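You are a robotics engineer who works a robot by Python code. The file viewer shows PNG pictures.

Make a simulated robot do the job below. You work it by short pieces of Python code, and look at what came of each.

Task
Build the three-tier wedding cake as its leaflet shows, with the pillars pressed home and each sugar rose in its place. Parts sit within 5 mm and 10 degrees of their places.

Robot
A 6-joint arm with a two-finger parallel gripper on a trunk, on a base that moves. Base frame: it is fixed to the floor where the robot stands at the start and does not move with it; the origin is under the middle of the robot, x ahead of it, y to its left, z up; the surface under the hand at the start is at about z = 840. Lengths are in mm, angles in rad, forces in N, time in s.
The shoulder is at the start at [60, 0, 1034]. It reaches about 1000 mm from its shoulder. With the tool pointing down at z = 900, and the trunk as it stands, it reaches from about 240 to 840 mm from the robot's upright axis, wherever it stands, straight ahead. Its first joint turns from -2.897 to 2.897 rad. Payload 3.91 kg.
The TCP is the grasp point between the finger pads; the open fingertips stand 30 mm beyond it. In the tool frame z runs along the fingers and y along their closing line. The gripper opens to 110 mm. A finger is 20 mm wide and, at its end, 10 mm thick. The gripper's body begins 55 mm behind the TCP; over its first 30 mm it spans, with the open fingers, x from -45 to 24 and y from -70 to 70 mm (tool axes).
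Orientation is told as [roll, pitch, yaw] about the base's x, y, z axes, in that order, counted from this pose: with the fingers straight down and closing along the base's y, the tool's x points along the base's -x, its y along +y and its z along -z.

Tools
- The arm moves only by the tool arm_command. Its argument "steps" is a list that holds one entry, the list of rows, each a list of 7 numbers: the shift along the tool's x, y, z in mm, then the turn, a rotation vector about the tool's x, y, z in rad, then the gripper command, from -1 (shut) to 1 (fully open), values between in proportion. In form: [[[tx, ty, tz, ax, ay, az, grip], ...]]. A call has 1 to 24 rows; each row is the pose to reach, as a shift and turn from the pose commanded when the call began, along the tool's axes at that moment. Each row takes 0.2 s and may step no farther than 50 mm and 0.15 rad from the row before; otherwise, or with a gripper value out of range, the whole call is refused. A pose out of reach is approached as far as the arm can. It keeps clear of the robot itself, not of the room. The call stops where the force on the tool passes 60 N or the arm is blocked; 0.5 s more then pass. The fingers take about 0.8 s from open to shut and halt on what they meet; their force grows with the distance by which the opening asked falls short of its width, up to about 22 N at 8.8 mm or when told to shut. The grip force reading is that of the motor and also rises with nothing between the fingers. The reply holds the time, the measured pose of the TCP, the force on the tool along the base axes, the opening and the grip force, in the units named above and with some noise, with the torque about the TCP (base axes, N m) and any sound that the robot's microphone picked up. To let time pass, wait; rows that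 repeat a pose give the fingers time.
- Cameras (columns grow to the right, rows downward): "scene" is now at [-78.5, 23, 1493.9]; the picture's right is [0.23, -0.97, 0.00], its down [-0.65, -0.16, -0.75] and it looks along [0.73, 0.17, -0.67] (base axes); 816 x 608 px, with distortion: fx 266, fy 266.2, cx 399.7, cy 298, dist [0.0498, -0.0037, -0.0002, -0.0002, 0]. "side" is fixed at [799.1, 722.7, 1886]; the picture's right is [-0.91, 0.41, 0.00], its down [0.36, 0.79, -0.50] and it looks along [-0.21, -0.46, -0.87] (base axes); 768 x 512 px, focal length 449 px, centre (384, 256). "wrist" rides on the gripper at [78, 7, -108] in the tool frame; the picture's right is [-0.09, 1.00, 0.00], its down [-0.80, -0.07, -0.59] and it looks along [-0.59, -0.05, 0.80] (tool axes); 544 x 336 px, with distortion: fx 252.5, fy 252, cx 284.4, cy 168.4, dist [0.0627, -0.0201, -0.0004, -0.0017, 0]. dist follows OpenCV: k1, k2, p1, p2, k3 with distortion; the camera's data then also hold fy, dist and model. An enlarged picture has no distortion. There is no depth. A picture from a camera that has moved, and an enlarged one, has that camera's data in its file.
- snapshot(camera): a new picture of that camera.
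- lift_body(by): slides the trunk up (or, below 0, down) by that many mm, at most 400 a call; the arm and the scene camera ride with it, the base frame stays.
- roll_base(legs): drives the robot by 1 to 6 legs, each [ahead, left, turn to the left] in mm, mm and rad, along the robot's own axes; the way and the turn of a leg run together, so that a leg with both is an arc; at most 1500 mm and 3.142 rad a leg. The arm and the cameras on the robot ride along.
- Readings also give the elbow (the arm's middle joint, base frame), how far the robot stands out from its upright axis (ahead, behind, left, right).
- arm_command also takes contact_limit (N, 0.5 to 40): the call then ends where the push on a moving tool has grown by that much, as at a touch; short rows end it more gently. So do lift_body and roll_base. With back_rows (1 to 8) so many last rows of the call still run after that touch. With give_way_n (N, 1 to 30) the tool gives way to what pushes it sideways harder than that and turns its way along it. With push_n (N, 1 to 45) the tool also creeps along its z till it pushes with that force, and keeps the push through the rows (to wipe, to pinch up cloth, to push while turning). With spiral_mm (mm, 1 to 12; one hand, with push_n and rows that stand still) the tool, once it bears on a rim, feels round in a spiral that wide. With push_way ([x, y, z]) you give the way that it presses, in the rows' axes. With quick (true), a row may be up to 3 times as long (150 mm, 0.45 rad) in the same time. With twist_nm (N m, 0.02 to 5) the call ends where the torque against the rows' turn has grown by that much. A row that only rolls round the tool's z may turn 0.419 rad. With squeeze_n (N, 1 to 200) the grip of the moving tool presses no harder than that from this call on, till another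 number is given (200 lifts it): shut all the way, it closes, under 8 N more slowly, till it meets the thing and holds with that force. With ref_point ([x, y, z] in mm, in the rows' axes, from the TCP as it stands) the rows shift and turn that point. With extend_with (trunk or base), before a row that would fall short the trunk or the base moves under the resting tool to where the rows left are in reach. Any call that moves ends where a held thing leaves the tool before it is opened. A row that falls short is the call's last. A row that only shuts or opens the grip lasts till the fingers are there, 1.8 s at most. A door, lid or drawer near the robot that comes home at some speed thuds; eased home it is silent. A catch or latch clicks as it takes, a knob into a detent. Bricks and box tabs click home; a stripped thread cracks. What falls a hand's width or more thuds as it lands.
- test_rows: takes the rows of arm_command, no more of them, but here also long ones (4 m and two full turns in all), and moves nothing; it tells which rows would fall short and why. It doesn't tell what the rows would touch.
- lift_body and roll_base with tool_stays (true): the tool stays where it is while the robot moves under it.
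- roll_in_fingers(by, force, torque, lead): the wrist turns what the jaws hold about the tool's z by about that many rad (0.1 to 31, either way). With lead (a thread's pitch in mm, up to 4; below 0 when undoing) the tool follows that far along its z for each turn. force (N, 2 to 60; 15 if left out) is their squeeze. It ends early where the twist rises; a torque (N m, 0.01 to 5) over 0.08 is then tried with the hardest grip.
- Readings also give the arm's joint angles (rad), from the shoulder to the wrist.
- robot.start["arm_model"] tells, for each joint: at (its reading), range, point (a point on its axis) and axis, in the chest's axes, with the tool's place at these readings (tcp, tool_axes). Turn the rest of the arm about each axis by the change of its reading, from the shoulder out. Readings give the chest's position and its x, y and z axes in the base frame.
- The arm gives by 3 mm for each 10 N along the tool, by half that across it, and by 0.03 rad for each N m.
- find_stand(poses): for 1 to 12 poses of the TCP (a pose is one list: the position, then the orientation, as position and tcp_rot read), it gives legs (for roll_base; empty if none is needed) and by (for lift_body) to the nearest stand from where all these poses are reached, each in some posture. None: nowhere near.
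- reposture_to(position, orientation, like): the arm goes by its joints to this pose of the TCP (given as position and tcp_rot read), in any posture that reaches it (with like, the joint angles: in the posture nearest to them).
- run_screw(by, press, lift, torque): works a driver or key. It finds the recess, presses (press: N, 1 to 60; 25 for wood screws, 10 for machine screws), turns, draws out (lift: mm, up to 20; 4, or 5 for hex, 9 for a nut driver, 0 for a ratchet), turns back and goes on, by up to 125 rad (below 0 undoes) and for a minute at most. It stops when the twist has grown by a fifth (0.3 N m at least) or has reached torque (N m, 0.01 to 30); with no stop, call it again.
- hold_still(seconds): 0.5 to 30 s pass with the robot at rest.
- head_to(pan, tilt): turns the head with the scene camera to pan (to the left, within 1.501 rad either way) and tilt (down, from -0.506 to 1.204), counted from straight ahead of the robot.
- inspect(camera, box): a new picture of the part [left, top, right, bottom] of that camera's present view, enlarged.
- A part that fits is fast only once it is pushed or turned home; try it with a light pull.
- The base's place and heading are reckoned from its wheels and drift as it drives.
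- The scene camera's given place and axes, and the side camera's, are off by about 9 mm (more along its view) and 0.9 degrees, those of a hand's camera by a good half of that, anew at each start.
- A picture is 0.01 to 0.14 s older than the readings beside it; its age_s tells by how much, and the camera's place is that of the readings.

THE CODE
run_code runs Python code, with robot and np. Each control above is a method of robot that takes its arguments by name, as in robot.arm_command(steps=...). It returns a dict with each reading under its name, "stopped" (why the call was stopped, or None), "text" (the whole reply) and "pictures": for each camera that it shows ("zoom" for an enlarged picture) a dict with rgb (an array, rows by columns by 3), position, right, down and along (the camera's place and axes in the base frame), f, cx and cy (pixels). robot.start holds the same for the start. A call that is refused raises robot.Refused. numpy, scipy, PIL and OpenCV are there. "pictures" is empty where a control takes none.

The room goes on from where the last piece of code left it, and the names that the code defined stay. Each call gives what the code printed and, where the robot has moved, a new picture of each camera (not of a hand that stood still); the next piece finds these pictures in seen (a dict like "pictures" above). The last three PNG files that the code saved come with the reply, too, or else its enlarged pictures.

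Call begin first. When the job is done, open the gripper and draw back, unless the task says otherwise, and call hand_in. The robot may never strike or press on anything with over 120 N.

Request:
begin()

```text
The code runs in /workdir/runs/start0.
clock: 0.0
position: [438.5, 242.9, 1139.0]
tcp_rot: [-0.003, 0.0, 0.0]
force: [-0.1, 1.1, -0.5]
wrist_torque: [-0.01, 0.02, -0.01]
gripper_width: 110.1
grip_force: 0.0
joint angles: [-0.717, 0.342, 0.0, 1.401, 0.0, 1.4, 0.717]
elbow: [133.5, 67.9, 1453.4]
trunk travel left (down, up): [-449.0, 91.0]
robot x, y, heading: [-2.0, 1.8, 0.005]
stands out: [488.0, 280.0, 343.0, 280.0]
chest position: [0.0, 0.8, 1032.9]
chest axes: [[1.0, 0.0, -0.0005], [0.0, 1.0, -0.0008], [0.0005, 0.0008, 1.0]]
head pan, tilt: [0.236, 0.728]
at 0 s; pictures: scene, wrist, side
```

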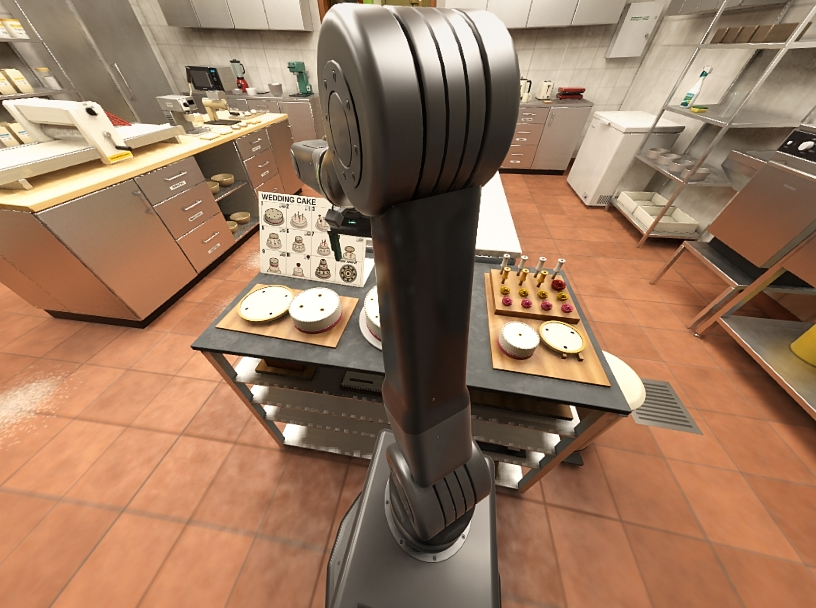

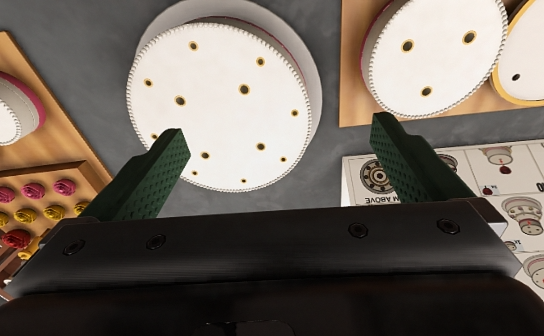

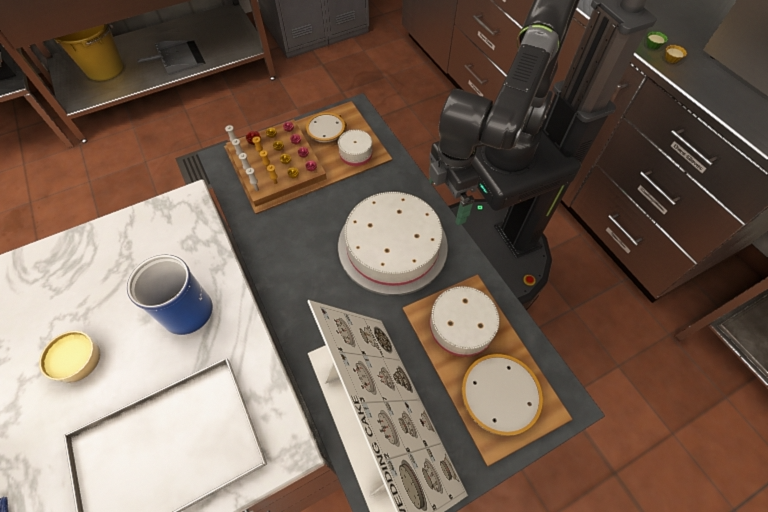

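```python
import json
print({k:(v if k not in ('pictures',) else None) for k,v in robot.start.items()})
r=robot.inspect(camera='scene', box=[250,185,380,295])
print(r['pictures']['zoom']['rgb'].shape)
r=robot.inspect(camera='scene', box=[470,245,620,395])
r=robot.inspect(camera='side', box=[215,90,400,220])
```

```text
{'stopped': None, 'text': 'clock: 0.0\nposition: [438.5, 242.9, 1139.0]\ntcp_rot: [-0.003, 0.0, 0.0]\nforce: [-0.1, 1.1, -0.5]\nwrist_torque: [-0.01, 0.02, -0.01]\ngripper_width: 110.1\ngrip_force: 0.0\njoint angles: [-0.717, 0.342, 0.0, 1.401, 0.0, 1.4, 0.717]\nelbow: [133.5, 67.9, 1453.4]\ntrunk travel left (down, up): [-449.0, 91.0]\nrobot x, y, heading: [-2.0, 1.8, 0.005]\nstands out: [488.0, 280.0, 343.0, 280.0]\nchest position: [0.0, 0.8, 1032.9]\nchest axes: [[1.0, 0.0, -0.0005], [0.0, 1.0, -0.0008], [0.0005, 0.0008, 1.0]]\nhead pan, tilt: [0.236, 0.728]', 'clock': 0.0, 'position': [438.5, 242.9, 1139.0], 'tcp_rot': [-0.003, 0.0, 0.0], 'force': [-0.1, 1.1, -0.5], 'wrist_torque': [-0.01, 0.02, -0.01], 'gripper_width': 110.1, 'grip_force': 0.0, 'joint angles': [-0.717, 0.342, 0.0, 1.401, 0.0, 1.4, 0.717], 'elbow': [133.5, 67.9, 1453.4], 'trunk travel left (down, up)': [-449.0, 91.0], 'robot x, y, heading': [-2.0, 1.8, 0.005], 'stands out': [488.0, 280.0, 343.0, 280.0], 'chest position': [0.0, 0.8, 1032.9], 'chest axes': [[1.0, 0.0, -0.0005], [0.0, 1.0, -0.0008], [0.0005, 0.0008, 1.0]], 'head pan, tilt': [0.236, 0.728], 'pictures': None, 'arm_model': {'at': [-0.71698, 0.34174, 0.0, 1.4008, 0.0, 1.39923, 0.71698], 'range': [[-2.86234, 2.86234], [-1.46608, 2.05949], [0.0, 0.0], [0.03491, 2.6529], [-2.86234, 2.86234], [-2.00713, 2.00713], [-3.00197, 3.00197]], 'point': [[59.6, -0.7, -179.9], [59.5, -0.8, 0.1], [92.0, 27.5, 121.7], [132.3, 62.6, 422.1], [211.5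, 131.6, 353.3], [436.1, 241.1, 311.7], [436.1, 241.1, 241.7]], 'axis': [[0.0005, 0.0008, -1.0], [-0.6572, 0.7537, 0.0003], [0.0, 0.0, 0.0], [-0.6572, 0.7537, 0.0003], [0.7427, 0.6476, -0.17], [-0.6572, 0.7537, 0.0002], [0.0005, 0.0007, -1.0]], 'slides': [False, False, False, False, False, False, False], 'tcp': [436.2, 241.2, 106.7], 'tool_axes': [[-1.0, 0.0, -0.0005], [0.0, 1.0, 0.0007], [0.0005, 0.0007, -1.0]]}}
(606, 816, 3)
at 0 s; pictures: 002_zoom.png, 003_zoom.png, 004_zoom.png
```

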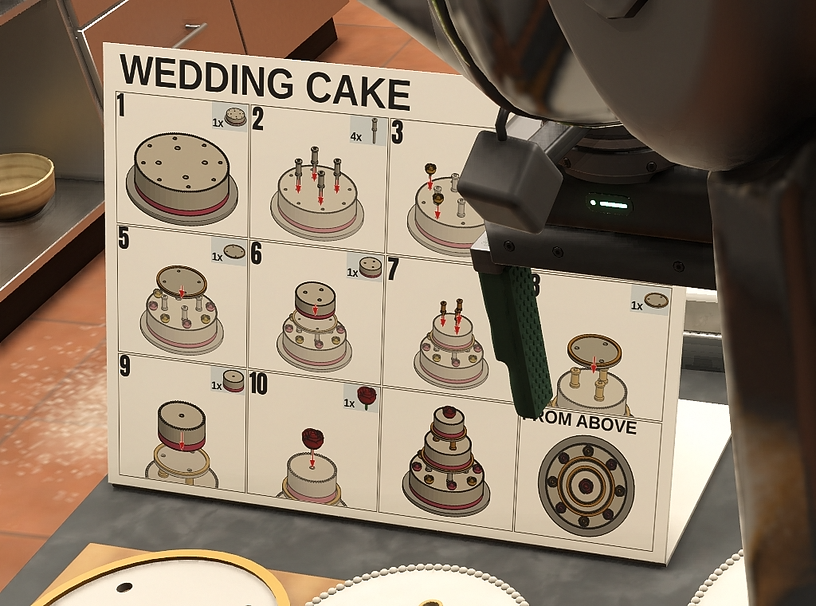

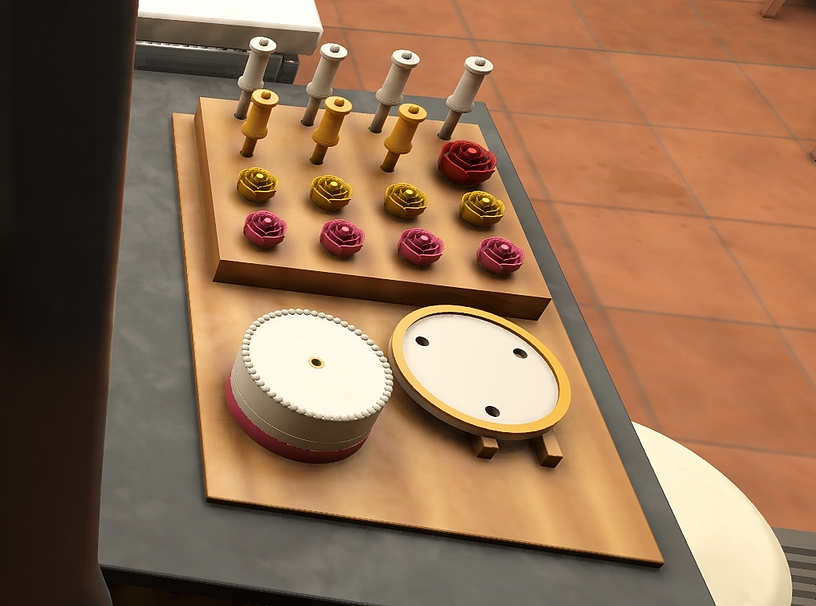

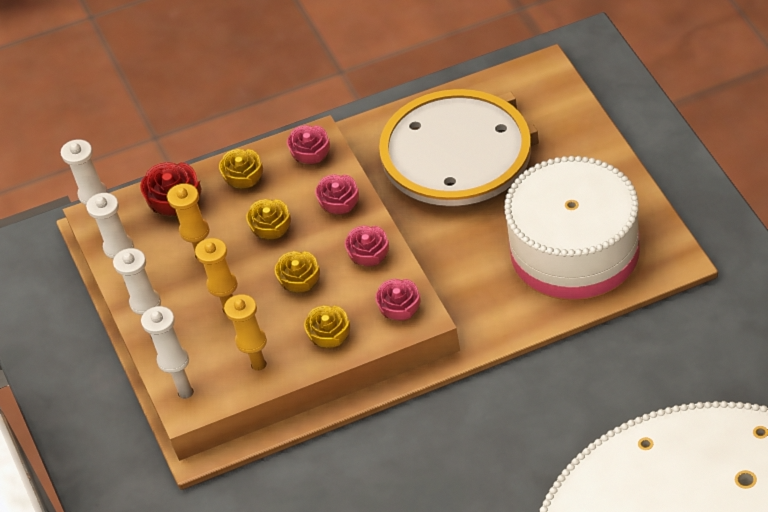

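```python
import cv2, time
from scipy.spatial.transform import Rotation as Rot
from PIL import Image
R0=np.diag([-1.,1,-1])
def Rof(rpy): return Rot.from_euler('xyz',rpy).as_matrix()@R0
def rpy_of(R): return Rot.from_matrix(R@R0.T).as_euler('xyz')
S={'p':np.array(robot.start['position'],float),'R':Rof([0,0,0]),'g':1.0,'last':robot.start}
def brief(r):
    print('t',r.get('clock'),'pos',r['position'],'rot',r['tcp_rot'],'F',r['force'],'T',r['wrist_torque'],'w',r['gripper_width'],'gf',r['grip_force'],'stop',r['stopped'])
def rows_to(p,R,g,step=40,astep=0.12,p0=None,R0_=None):
    p0=S['p'] if p0 is None else p0; Ra=S['R'] if R0_ is None else R0_
    d=Ra.T@(np.array(p,float)-p0); rv=Rot.from_matrix(Ra.T@R).as_rotvec()
    n=max(1,int(np.ceil(max(np.linalg.norm(d)/step,np.linalg.norm(rv)/astep))))
    return [list(d*(i+1)/n)+list(rv*(i+1)/n)+[g] for i in range(n)]
r=robot.arm_command(steps=[rows_to([400,-150,1180],Rof([0,0,0]),1)])
print(r['text'])
print(r['pictures'].keys())
print({k:v for k,v in r['pictures'].get('wrist',{}).items() if k!='rgb'})
r=robot.inspect(camera='scene', box=[255,190,385,295])
print({k:v for k,v in r['pictures']['zoom'].items() if k!='rgb'})
```

```text
clock: 2.6
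position: [396.1, -149.2, 1180.8]
tcp_rot: [0.003, -0.001, 0.0]
force: [0.0, 0.2, 0.1]
wrist_torque: [-0.02, 0.01, 0.01]
gripper_width: 110.1
grip_force: 0.1
joint angles: [0.243, 0.134, 0.0, 1.52, 0.002, 1.487, -0.243]
elbow: [70.0, -5.4, 1468.1]
joints allow a turn about the tool's z of: [3.142, -2.618]
trunk travel left (down, up): [-449.0, 91.0]
robot x, y, heading: [-2.0, 1.8, 0.005]
stands out: [451.0, 280.0, 280.0, 280.0]
chest position: [-0.1, -0.8, 1034.3]
chest axes: [[1.0, 0.0, -0.0003], [0.0, 1.0, 0.0002], [0.0003, -0.0002, 1.0]]
head pan, tilt: [0.236, 0.728]
dict_keys([])
{}
{'position': array([ -78.8,   21.6, 1493.9]), 'right': array([ 2.343e-01, -9.722e-01, -2.000e-04]), 'down': array([-0.6466, -0.1556, -0.7468]), 'along': array([ 0.726 ,  0.1751, -0.6651]), 'f': 1547.5, 'cx': 865.3, 'cy': 622.7, 'age_s': 0.023}
at 3 s; pictures: scene, wrist, side, 006_zoom.png
```

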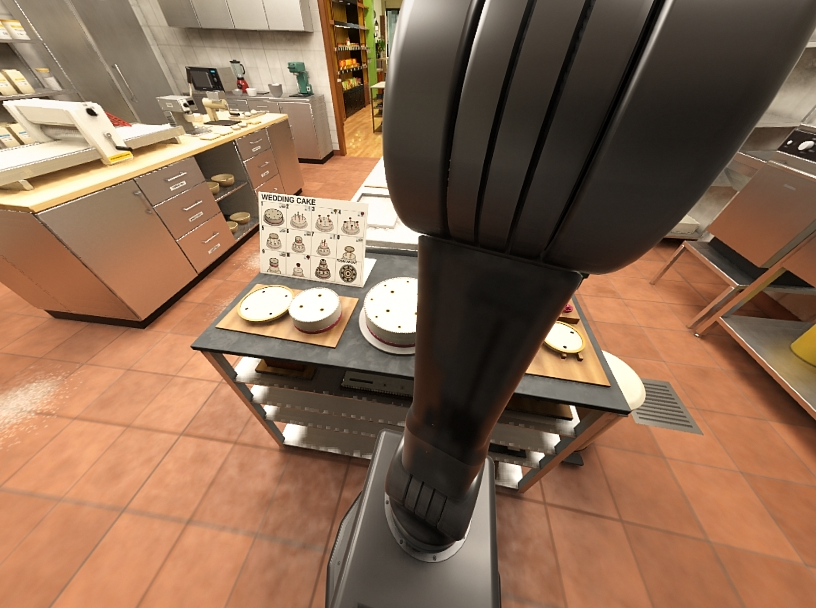

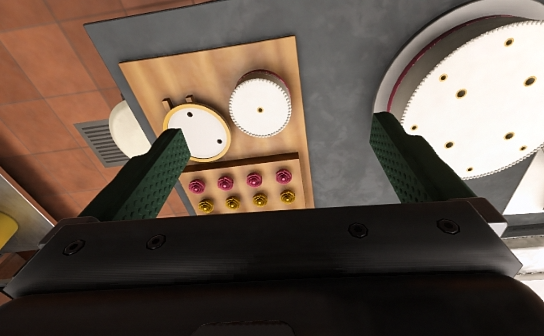

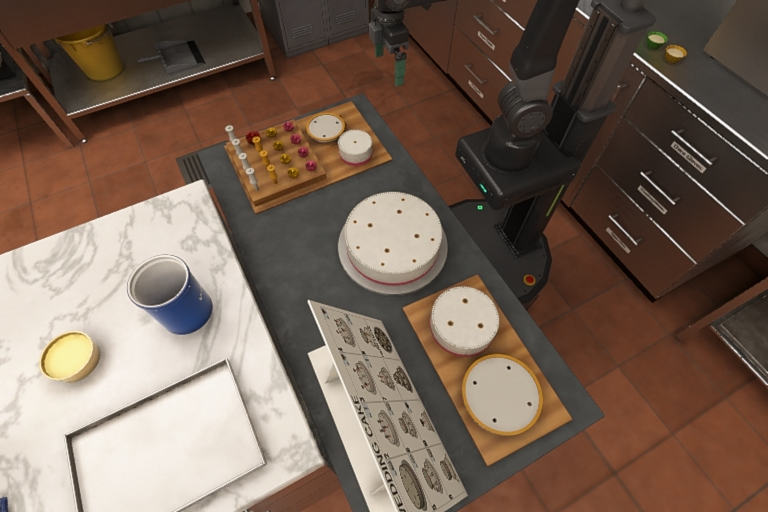

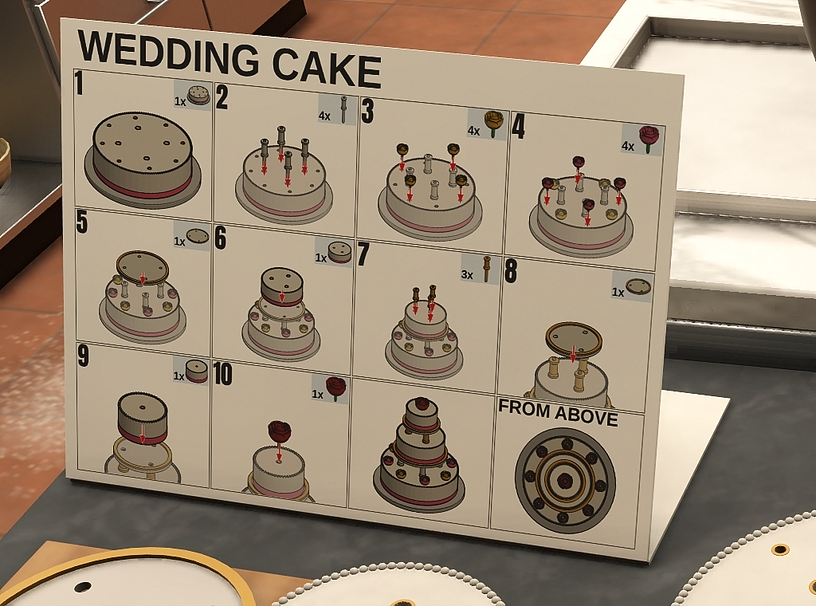

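```python
S['p']=np.array([400,-150,1180.]); 
for k,v in seen.items(): print(k,{a:b for a,b in v.items() if a!='rgb'})
def ray(c,u,v):
    if c.get('dist') is not None:
        K=np.array([[c['f'],0,c['cx']],[0,c.get('fy',c['f']),c['cy']],[0,0,1.]])
        x,y=cv2.undistortPoints(np.array([[[u,v]]],float),K,np.array(c['dist'],float))[0,0]
    else:
        x=(u-c['cx'])/c['f']; y=(v-c['cy'])/c['f']
    d=np.array(c['right'])*x+np.array(c['down'])*y+np.array(c['along'])
    return np.array(c['position'],float),d/np.linalg.norm(d)
def hit(c,u,v,z):
    o,d=ray(c,u,v); return o+d*(z-o[2])/d[2]
def proj(c,P):
    P=np.atleast_2d(np.array(P,float))-np.array(c['position'])
    Q=np.stack([P@np.array(c['right']),P@np.array(c['down']),P@np.array(c['along'])],1)
    K=np.array([[c['f'],0,c['cx']],[0,c.get('fy',c['f']),c['cy']],[0,0,1.]])
    dist=np.array(c['dist'],float) if c.get('dist') is not None else np.zeros(5)
    return cv2.projectPoints(Q,np.zeros(3),np.zeros(3),K,dist)[0][:,0]
def tri(obs):
    A=np.zeros((3,3));b=np.zeros(3)
    rs=[ray(*o) for o in obs]
    for o,d in rs:
        M=np.eye(3)-np.outer(d,d);A+=M;b+=M@o
    P=np.linalg.solve(A,b)
    return P,[round(float(np.linalg.norm(np.cross(P-o,d))),2) for o,d in rs]
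sc,sd=seen['scene'],seen['side']
print('leaflet TL',tri([(sc,258,192),(sd,400,520)]))
print('leaflet TR',tri([(sc,367,203),(sd,308,301)]))
print('mid tier',tri([(sc,315,302),(sd,465,314)]))
print('big plate',tri([(sc,266,303),(sd,502,394)]))
print('board corner',tri([(sc,216,327),(sd,570,420)]))
print('table corner',tri([(sc,192,347),(sd,603,414)]))
st=robot.start['pictures']['scene']
print('top tier',tri([(st,519,334),(sd,355,141)]))
print('small plate',tri([(st,561,336),(sd,325,126)]))
print('cake',hit(sd,394,231,925))
print('red rose',tri([(st,558,284),(sd,252,136)]))
```

```text
scene {'position': array([ -78.8,   21.6, 1493.9]), 'right': array([ 2.343e-01, -9.722e-01, -2.000e-04]), 'down': array([-0.6466, -0.1556, -0.7468]), 'along': array([ 0.726 ,  0.1751, -0.6651]), 'f': 266.0, 'cx': 399.7, 'cy': 298.0, 'fy': 266.2, 'dist': array([ 0.0498, -0.0037, -0.0002, -0.0002,  0.    ]), 'model': 'radial', 'age_s': 0.023}
wrist {'position': array([ 320.5, -145.5, 1291.6]), 'right': array([0.087 , 0.9962, 0.0015]), 'down': array([ 0.8008, -0.0708,  0.5947]), 'along': array([ 0.5925, -0.0506, -0.804 ]), 'f': 252.5, 'cx': 284.4, 'cy': 168.4, 'fy': 252.0, 'dist': array([ 0.0627, -0.0201, -0.0004, -0.0017,  0.    ]), 'model': 'radial', 'age_s': 0.017}
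side {'position': array([ 799.1,  722.7, 1886. ]), 'right': array([-0.9102,  0.4142,  0.    ]), 'down': array([ 0.3583,  0.7874, -0.5017]), 'along': array([-0.2078, -0.4566, -0.8651]), 'f': 449.4, 'cx': 384.0, 'cy': 256.0, 'age_s': 0.035}
leaflet TL (array([ 772.13403736,  745.05674026, 1125.23523754]), [11.52, 11.52])
leaflet TR (array([ 784.39837296,  347.37919906, 1120.35742319]), [0.76, 0.76])
mid tier (array([462.9045252 , 430.14471922, 921.82382368]), [2.37, 2.37])
big plate (array([465.26809291, 617.65977314, 875.91769455]), [0.09, 0.09])
board corner (array([351.44565227, 724.73437848, 851.61411418]), [0.17, 0.17])
table corner (array([273.52168934, 744.20706279, 842.54398768]), [0.94, 0.94])
top tier (array([ 481.90391434, -184.79305075,  914.08382896]), [3.14, 3.14])
small plate (array([ 532.15713072, -311.30163694,  883.48256326]), [3.86, 3.86])
cake [514.44036948 158.8739418  925.        ]
red rose (array([ 751.47818142, -333.27199279,  911.08937806]), [3.16, 3.16])
at 3 s; pictures: none, as the robot has not moved
```

```python
def upd(r):
    S['last']=r; S['p']=np.array(r['position'],float); S['R']=Rof(r['tcp_rot']); return r
def go(p,rpy=None,g=None,step=40,astep=0.12,fix=0,tol=0.4,quiet=False,**kw):
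    R=S['R'] if rpy is None else (Rof(rpy) if np.shape(rpy)==(3,) else rpy)
    if g is not None: S['g']=g
    rows=rows_to(p,R,S['g'],step,astep)
    while len(rows)>24:
        r=upd(robot.arm_command(steps=[rows[:24]],**kw))
        if r['stopped']: brief(r); return r
        rows=rows_to(p,R,S['g'],step,astep)
    r=upd(robot.arm_command(steps=[rows],**kw))
    for i in range(fix):
        if r['stopped']: break
        e=np.linalg.norm(np.array(p)-S['p']); a=Rot.from_matrix(S['R'].T@R).magnitude()
        if e<tol and a<0.0025: break
        r=upd(robot.arm_command(steps=[rows_to(p,R,S['g'])],**kw))
    if not quiet or r['stopped']: brief(r)
    return r
for i in range(3):
    r=upd(robot.hold_still(seconds=0.5)); brief(r)
print(robot.test_rows(steps=[rows_to([560,520,1130],Rof([0,-0.7,0]),1,step=4000,astep=7)])['text'])
```

```text
t 3.1 pos [396.3, -149.2, 1180.6] rot [0.002, 0.0, 0.0] F [-0.7, 0.8, 0.7] T [-0.01, -0.03, -0.02] w 110.1 gf 0.0 stop None
t 3.6 pos [396.4, -149.2, 1180.6] rot [0.002, 0.0, 0.0] F [-0.6, 0.0, -0.7] T [-0.01, -0.02, 0.04] w 110.1 gf 0.0 stop None
t 4.1 pos [396.4, -149.2, 1180.6] rot [0.002, -0.001, 0.0] F [0.5, 0.2, 0.4] T [0.02, -0.01, 0.0] w 110.1 gf 0.0 stop None
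every row is in reach
at 4 s; pictures: scene, wrist, side
```

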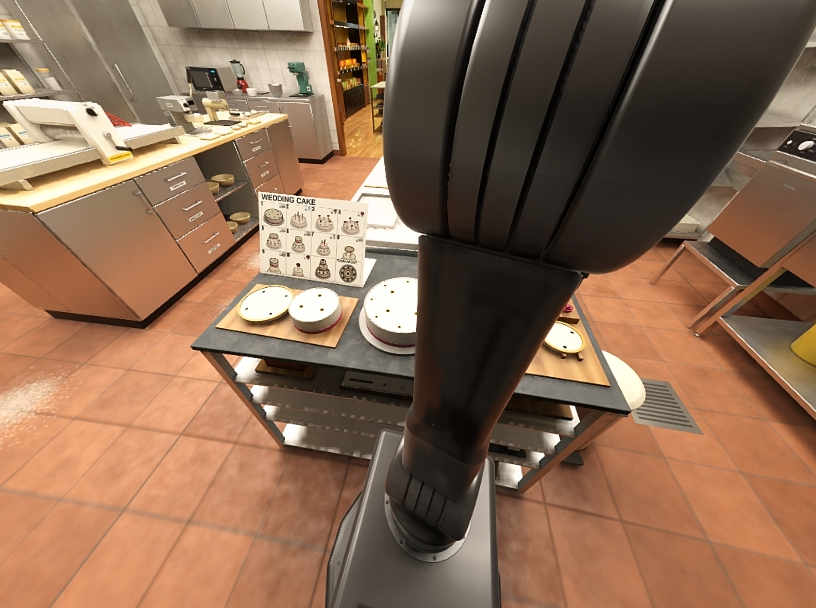

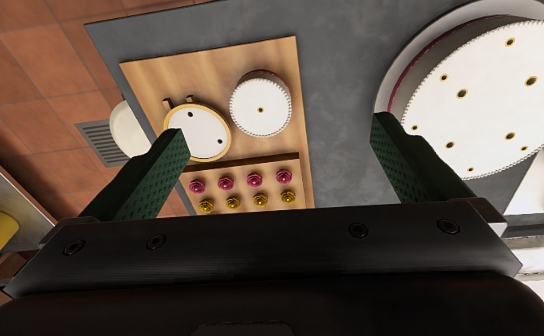

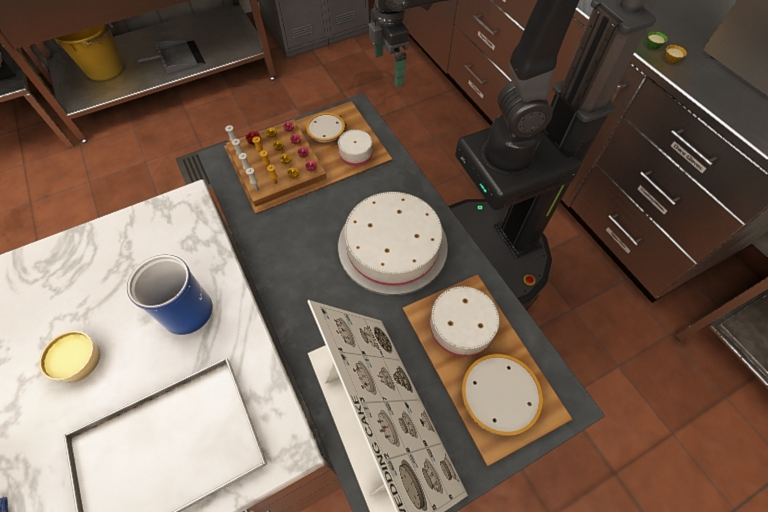

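```python
go([520,500,1130],[0,-0.7,0],1)
def snap(cam='wrist'):
    r=robot.snapshot(camera=cam); return r['pictures'][cam]
def zoom(box,cam='wrist'):
    r=robot.inspect(camera=cam,box=[int(round(b)) for b in box]); return r['pictures']['zoom']
def save(im,name,rot=False,scale=1):
    a=im['rgb'] if isinstance(im,dict) else im
    a=np.asarray(a,np.uint8)
    if rot: a=a[::-1,::-1]
    if scale!=1: a=cv2.resize(np.ascontiguousarray(a),None,fx=scale,fy=scale,interpolation=cv2.INTER_CUBIC)
    Image.fromarray(np.ascontiguousarray(a)).save(name)
w=snap(); save(w,'w.png',True,2)
```

```text
t 8.7 pos [520.0, 496.0, 1129.9] rot [-0.004, -0.702, 0.007] F [0.3, 0.2, -0.2] T [0.0, 0.03, 0.0] w 110.1 gf 0.1 stop None
at 9 s; pictures: scene, wrist, side, w.png
```

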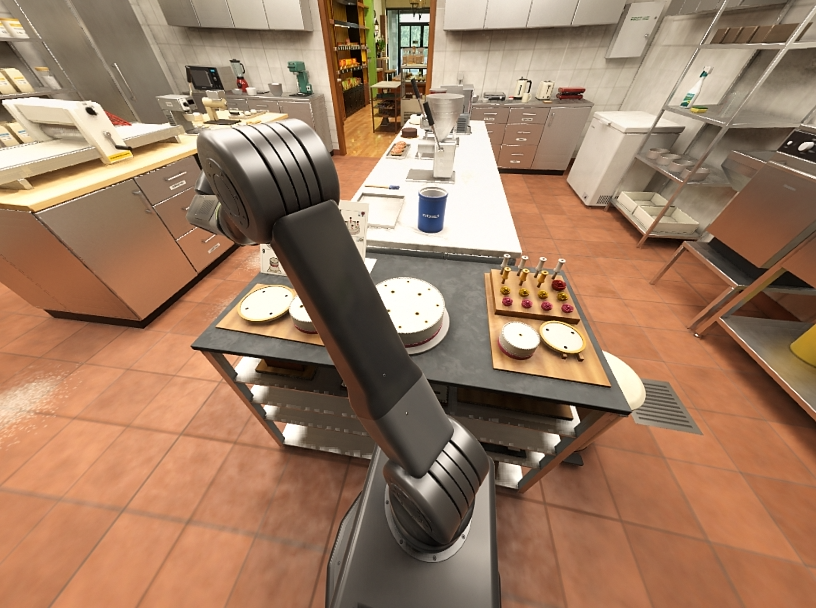

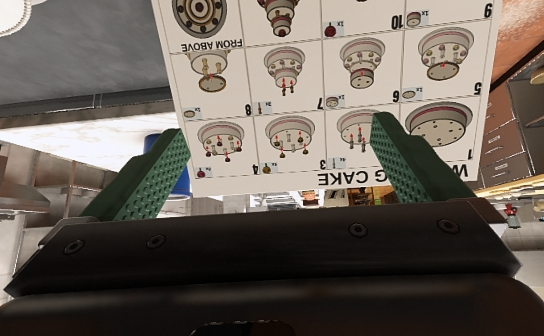

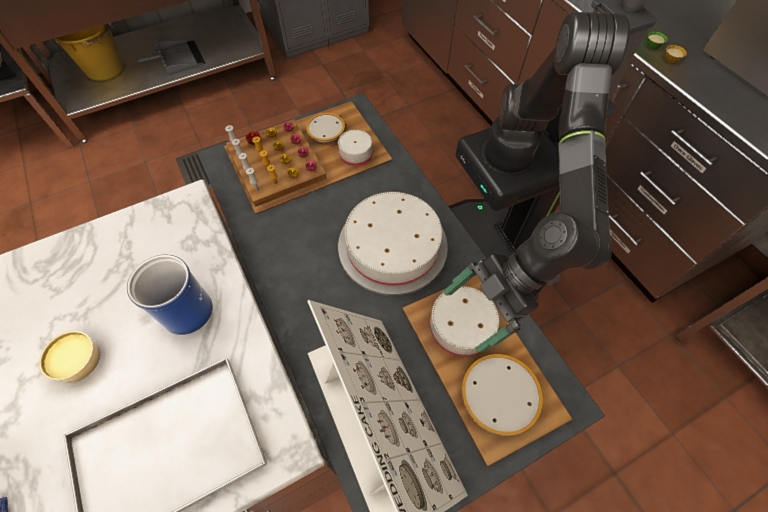

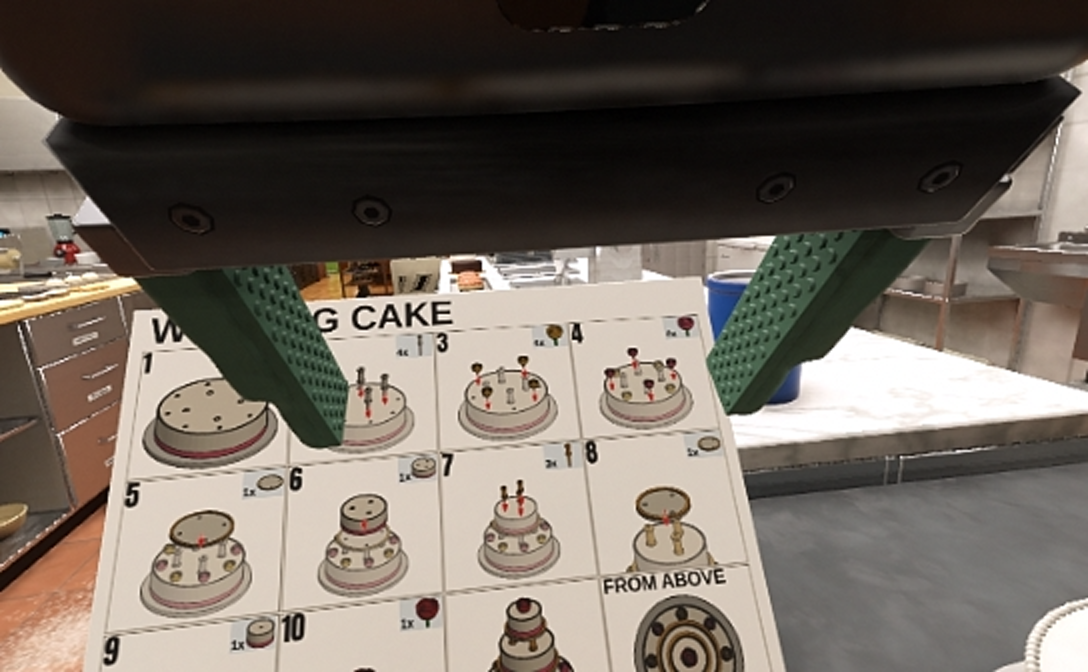

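```python
go([560,510,1090],[0,-0.45,0],1)
w=snap(); save(w,'w.png',True,2)
```

```text
t 9.8 pos [562.2, 510.7, 1088.5] rot [0.001, -0.446, -0.004] F [-0.5, 0.4, 0.4] T [0.0, -0.03, 0.0] w 110.1 gf 0.0 stop None
at 10 s; pictures: scene, wrist, side, w.png
```

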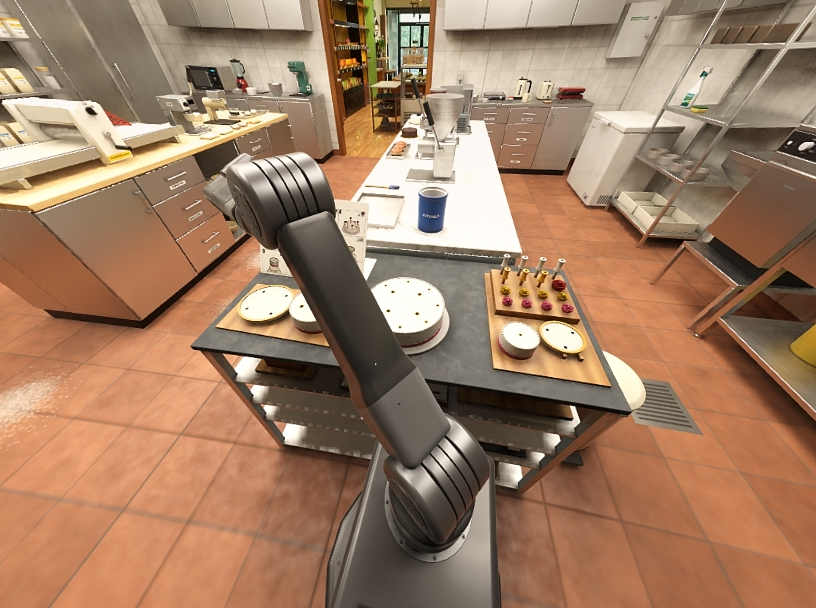

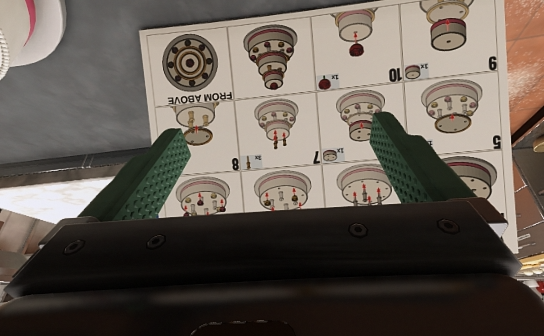

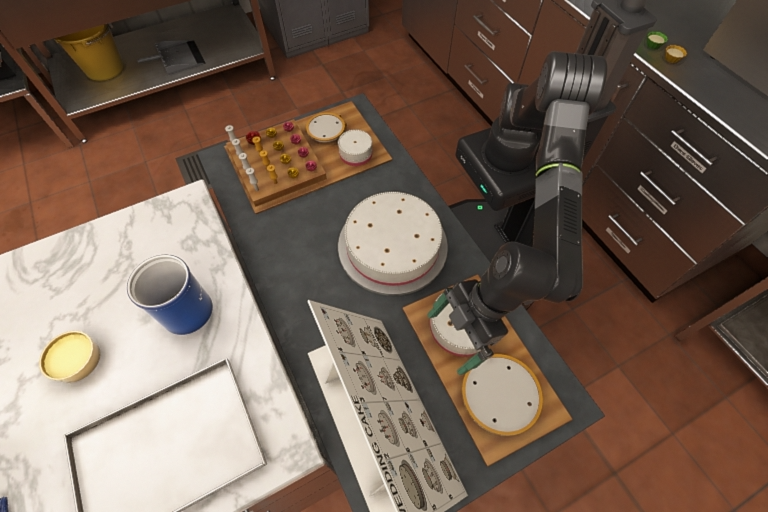

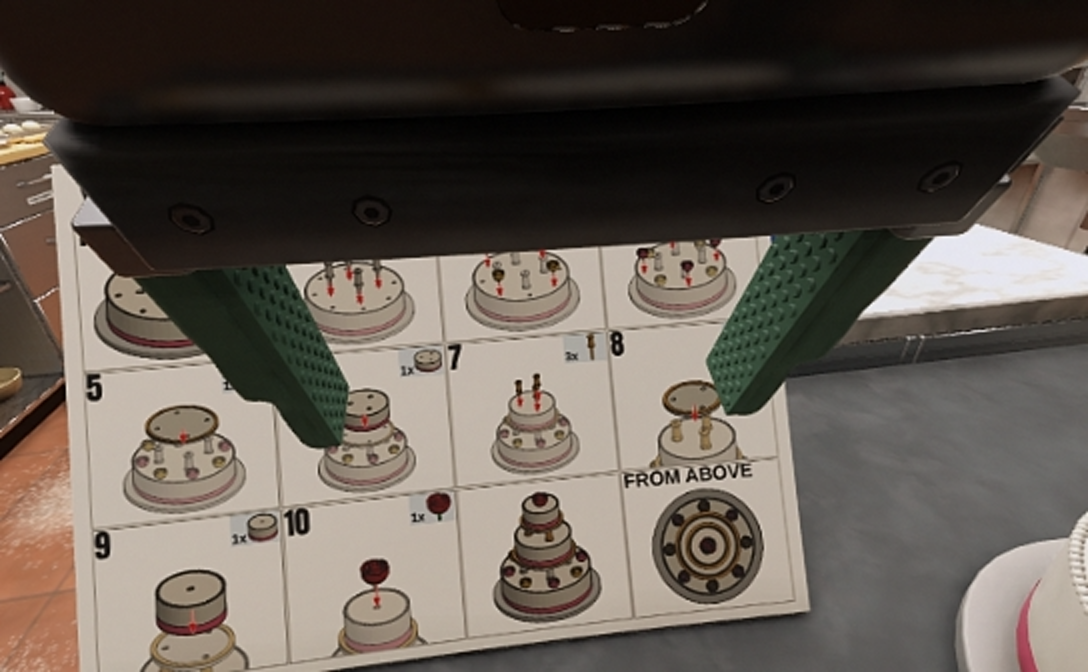

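```python
def br(z,g=1.5):
    return np.clip(z['rgb'].astype(float)*g,0,255).astype(np.uint8)
a=zoom([140,15,270,105]); b=zoom([220,10,350,100])
save(np.vstack([br(a)[::-1,::-1],br(b)[::-1,::-1]]),'a.png',False,1.7)
go([590,490,1130],[0,-0.75,0],1)
w=snap(); save(w,'w.png',True,2)
```

```text
t 10.8 pos [591.3, 490.7, 1130.7] rot [-0.001, -0.748, -0.005] F [0.6, -0.1, -0.5] T [0.03, -0.01, -0.01] w 110.1 gf 0.0 stop None
at 11 s; pictures: scene, wrist, side, a.png, w.png
```

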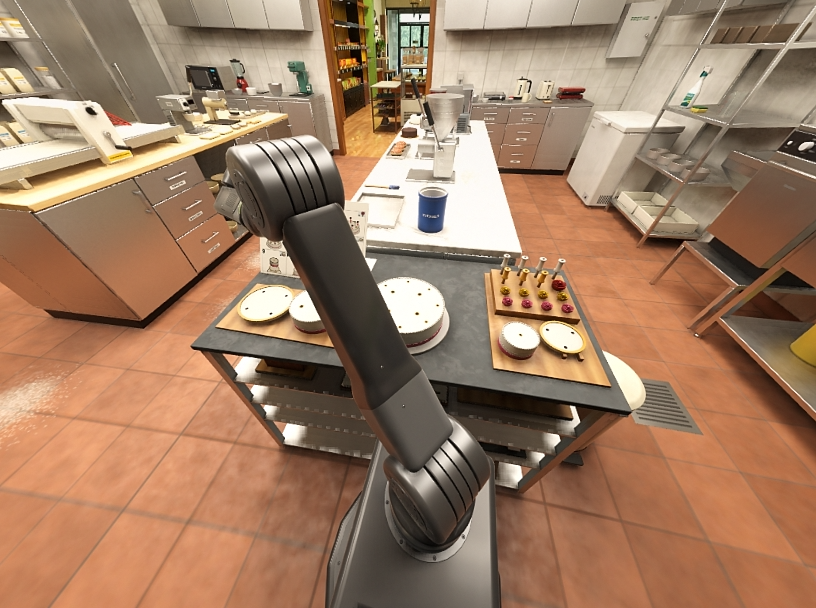

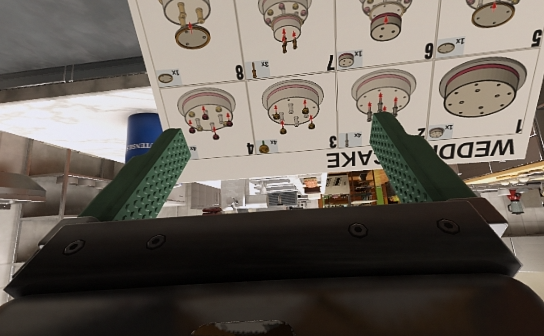

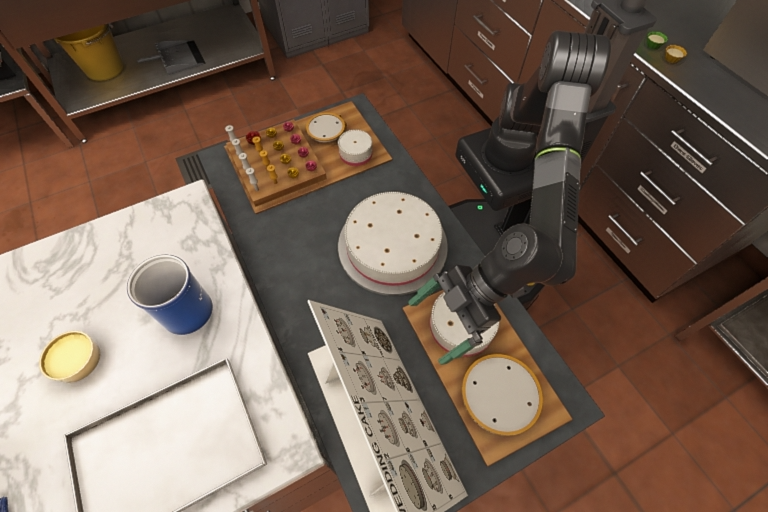

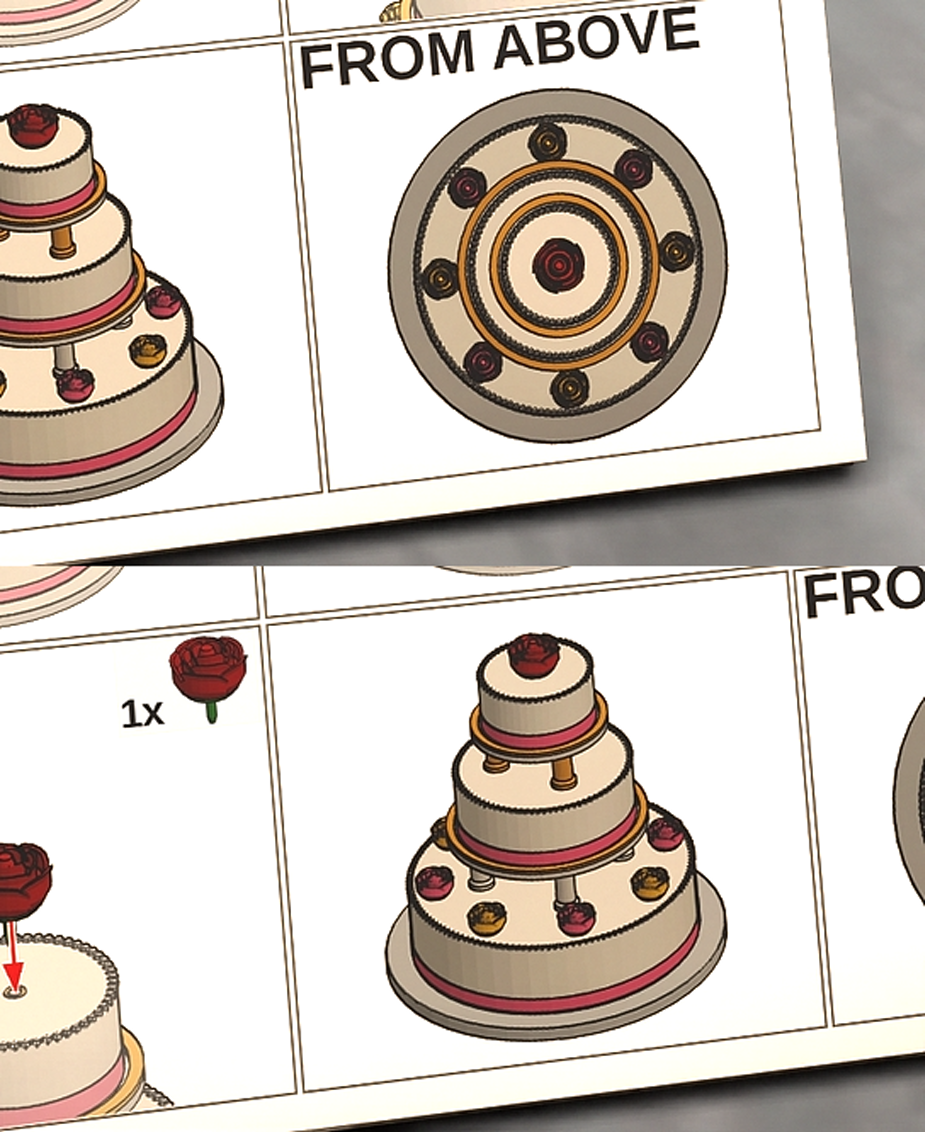

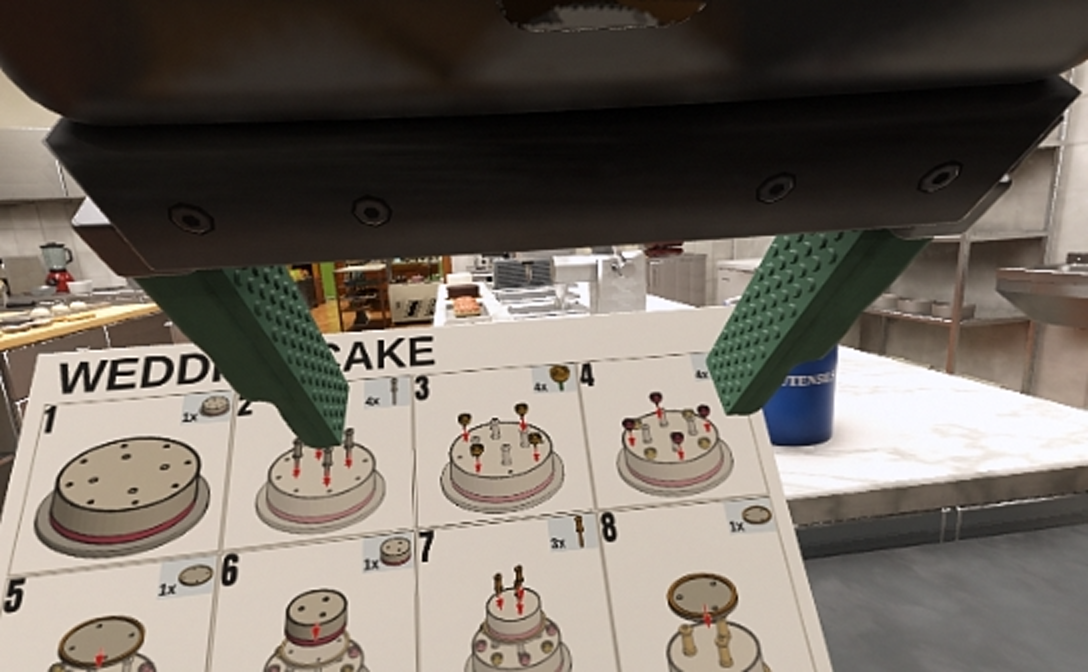

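```python
a=zoom([160,75,260,160]); b=zoom([245,65,345,150]); c=zoom([425,50,535,140])
save(br(a,1.3),'a.png',True,2);save(br(b,1.3),'b.png',True,2);save(br(c,1.3),'c.png',True,2)
```

```text
at 11 s; pictures: a.png, b.png, c.png
```

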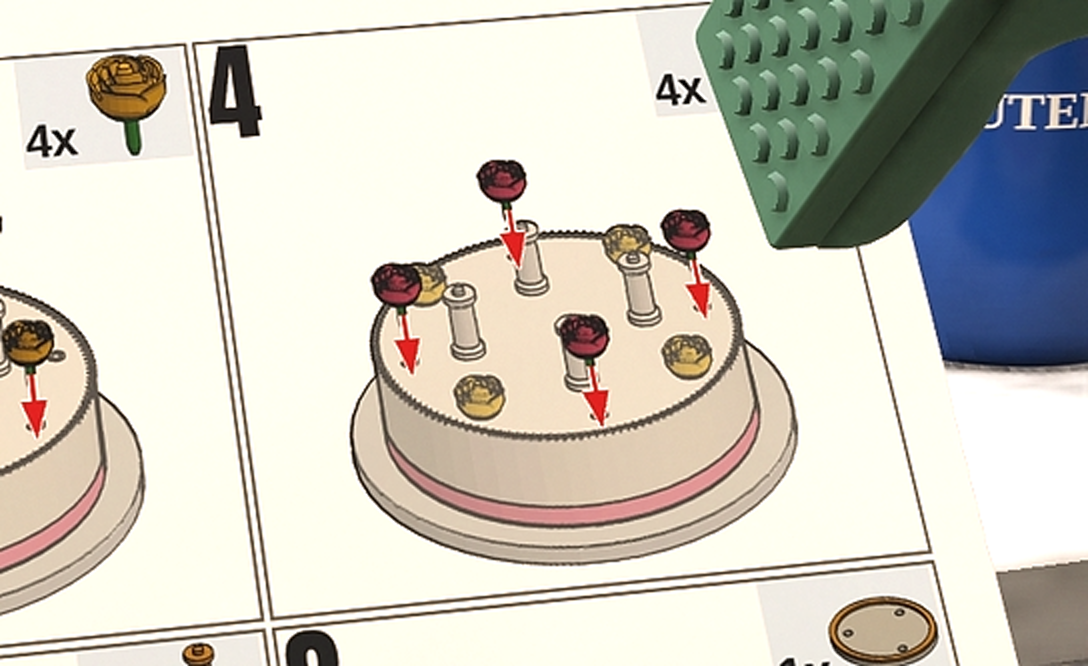

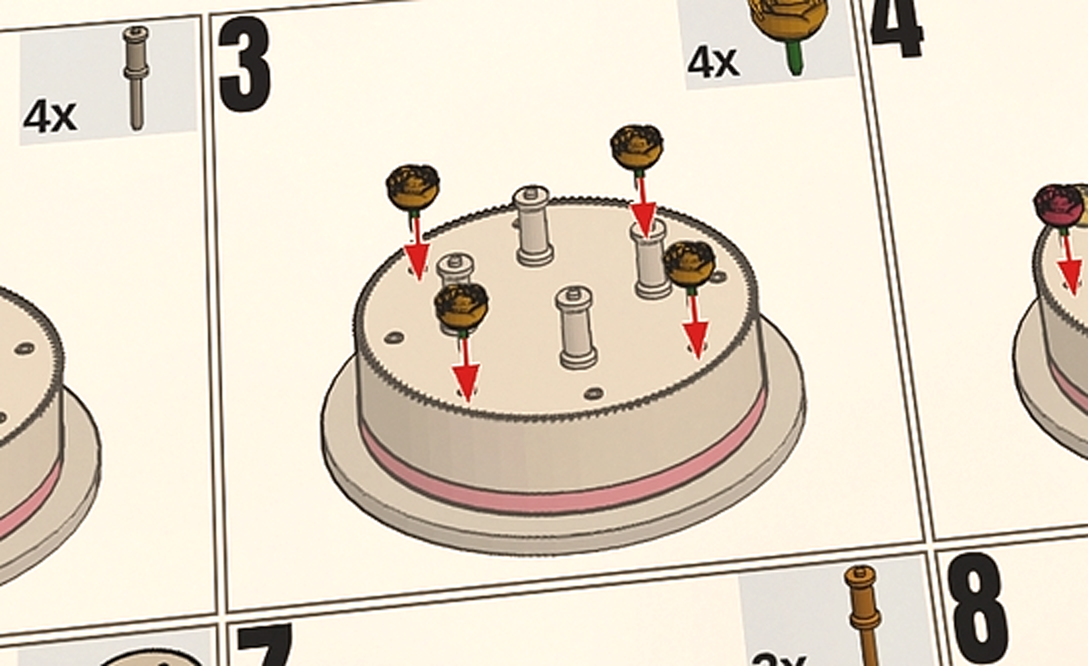

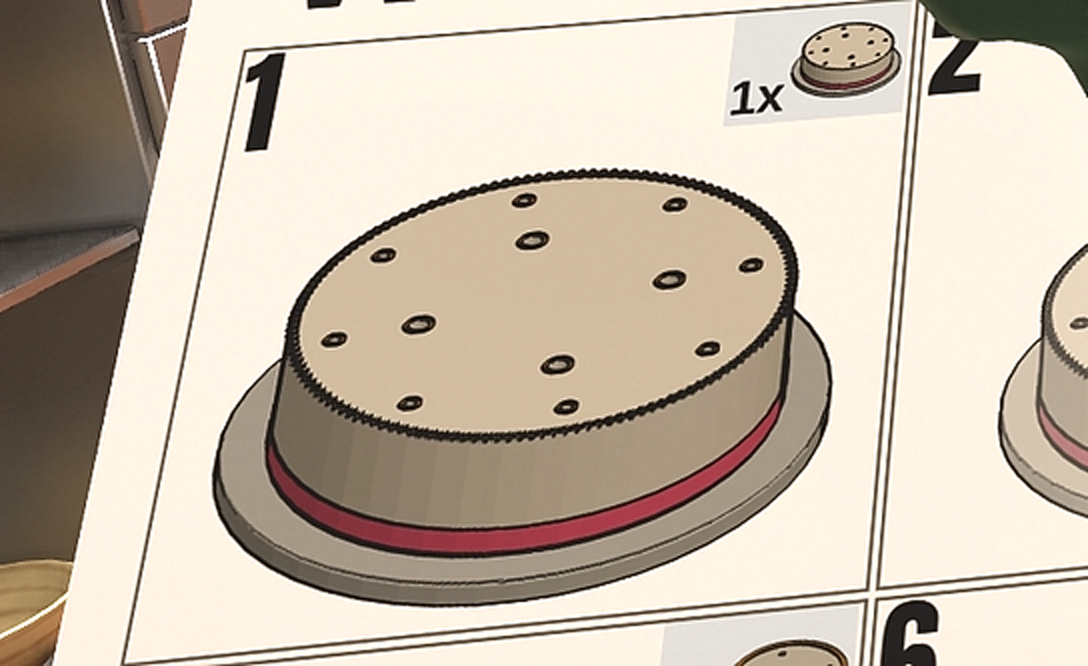

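```python
go([590,570,1090],[0,-0.62,0],1)
w=snap(); save(w,'w.png',True,2)
```

```text
t 11.8 pos [586.8, 570.3, 1089.6] rot [0.002, -0.621, 0.002] F [0.5, -0.6, -0.5] T [-0.02, -0.01, 0.0] w 110.1 gf 0.1 stop None
at 12 s; pictures: scene, wrist, side, w.png
```

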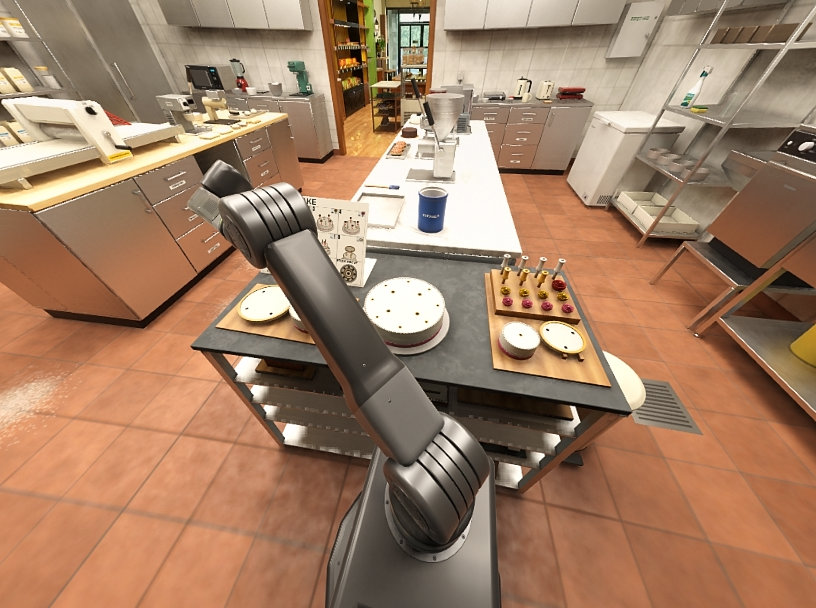

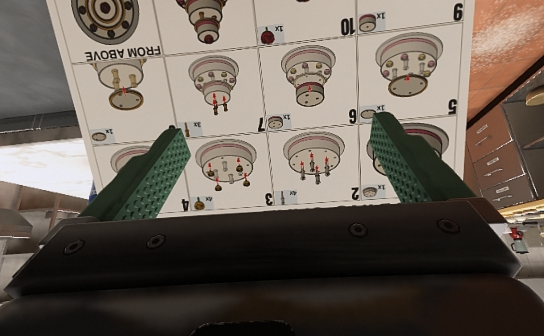

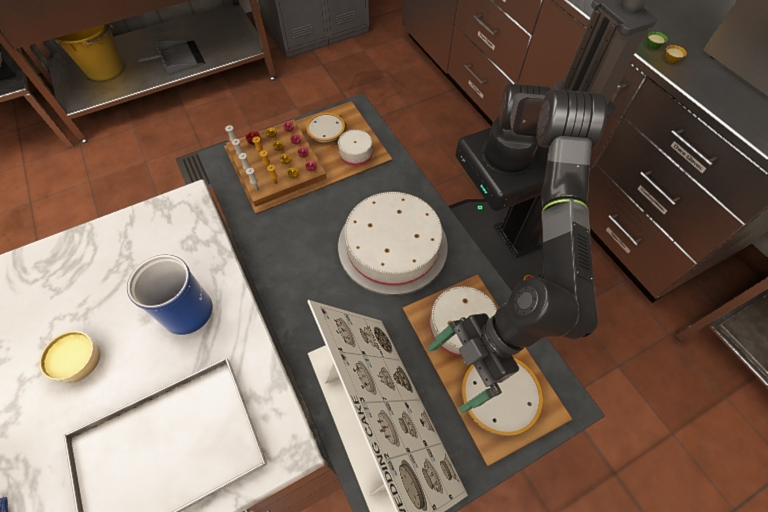

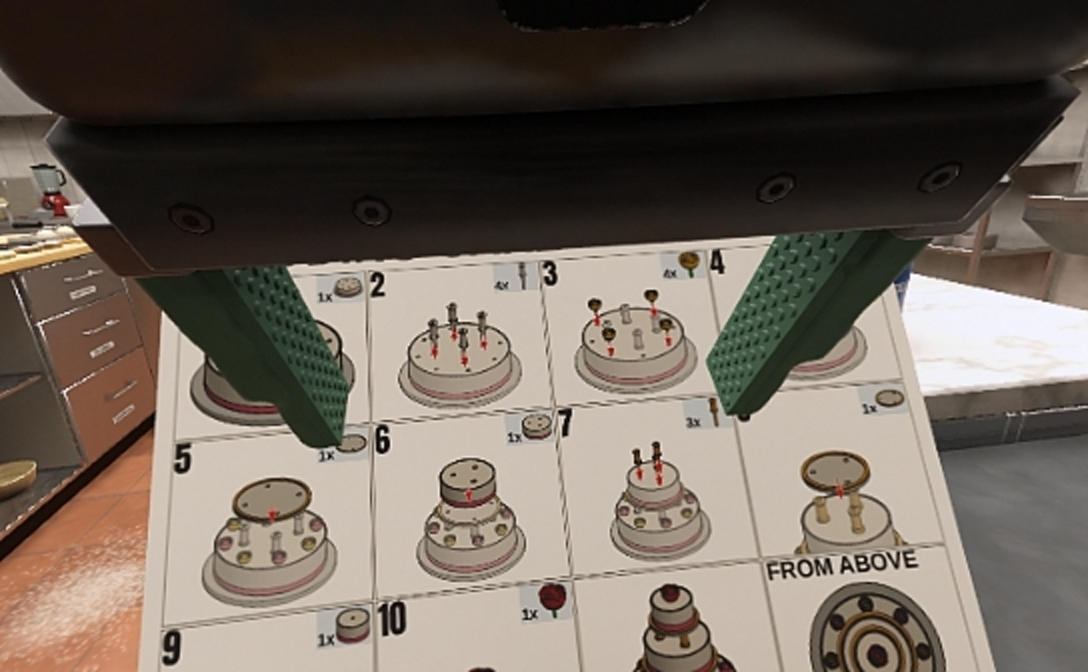

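```python
a=zoom([355,25,460,120]); b=zoom([265,38,355,125]); c=zoom([175,48,265,135]); d=zoom([75,55,175,140])
Z5,Z6,Z7,Z8=a,b,c,d
save(br(a,1.3),'a.png',True,2);save(br(b,1.3),'b.png',True,2);save(np.vstack([br(c,1.3),br(d,1.3)]),'c.png',True,2)
```

```text
at 12 s; pictures: a.png, b.png, c.png
```

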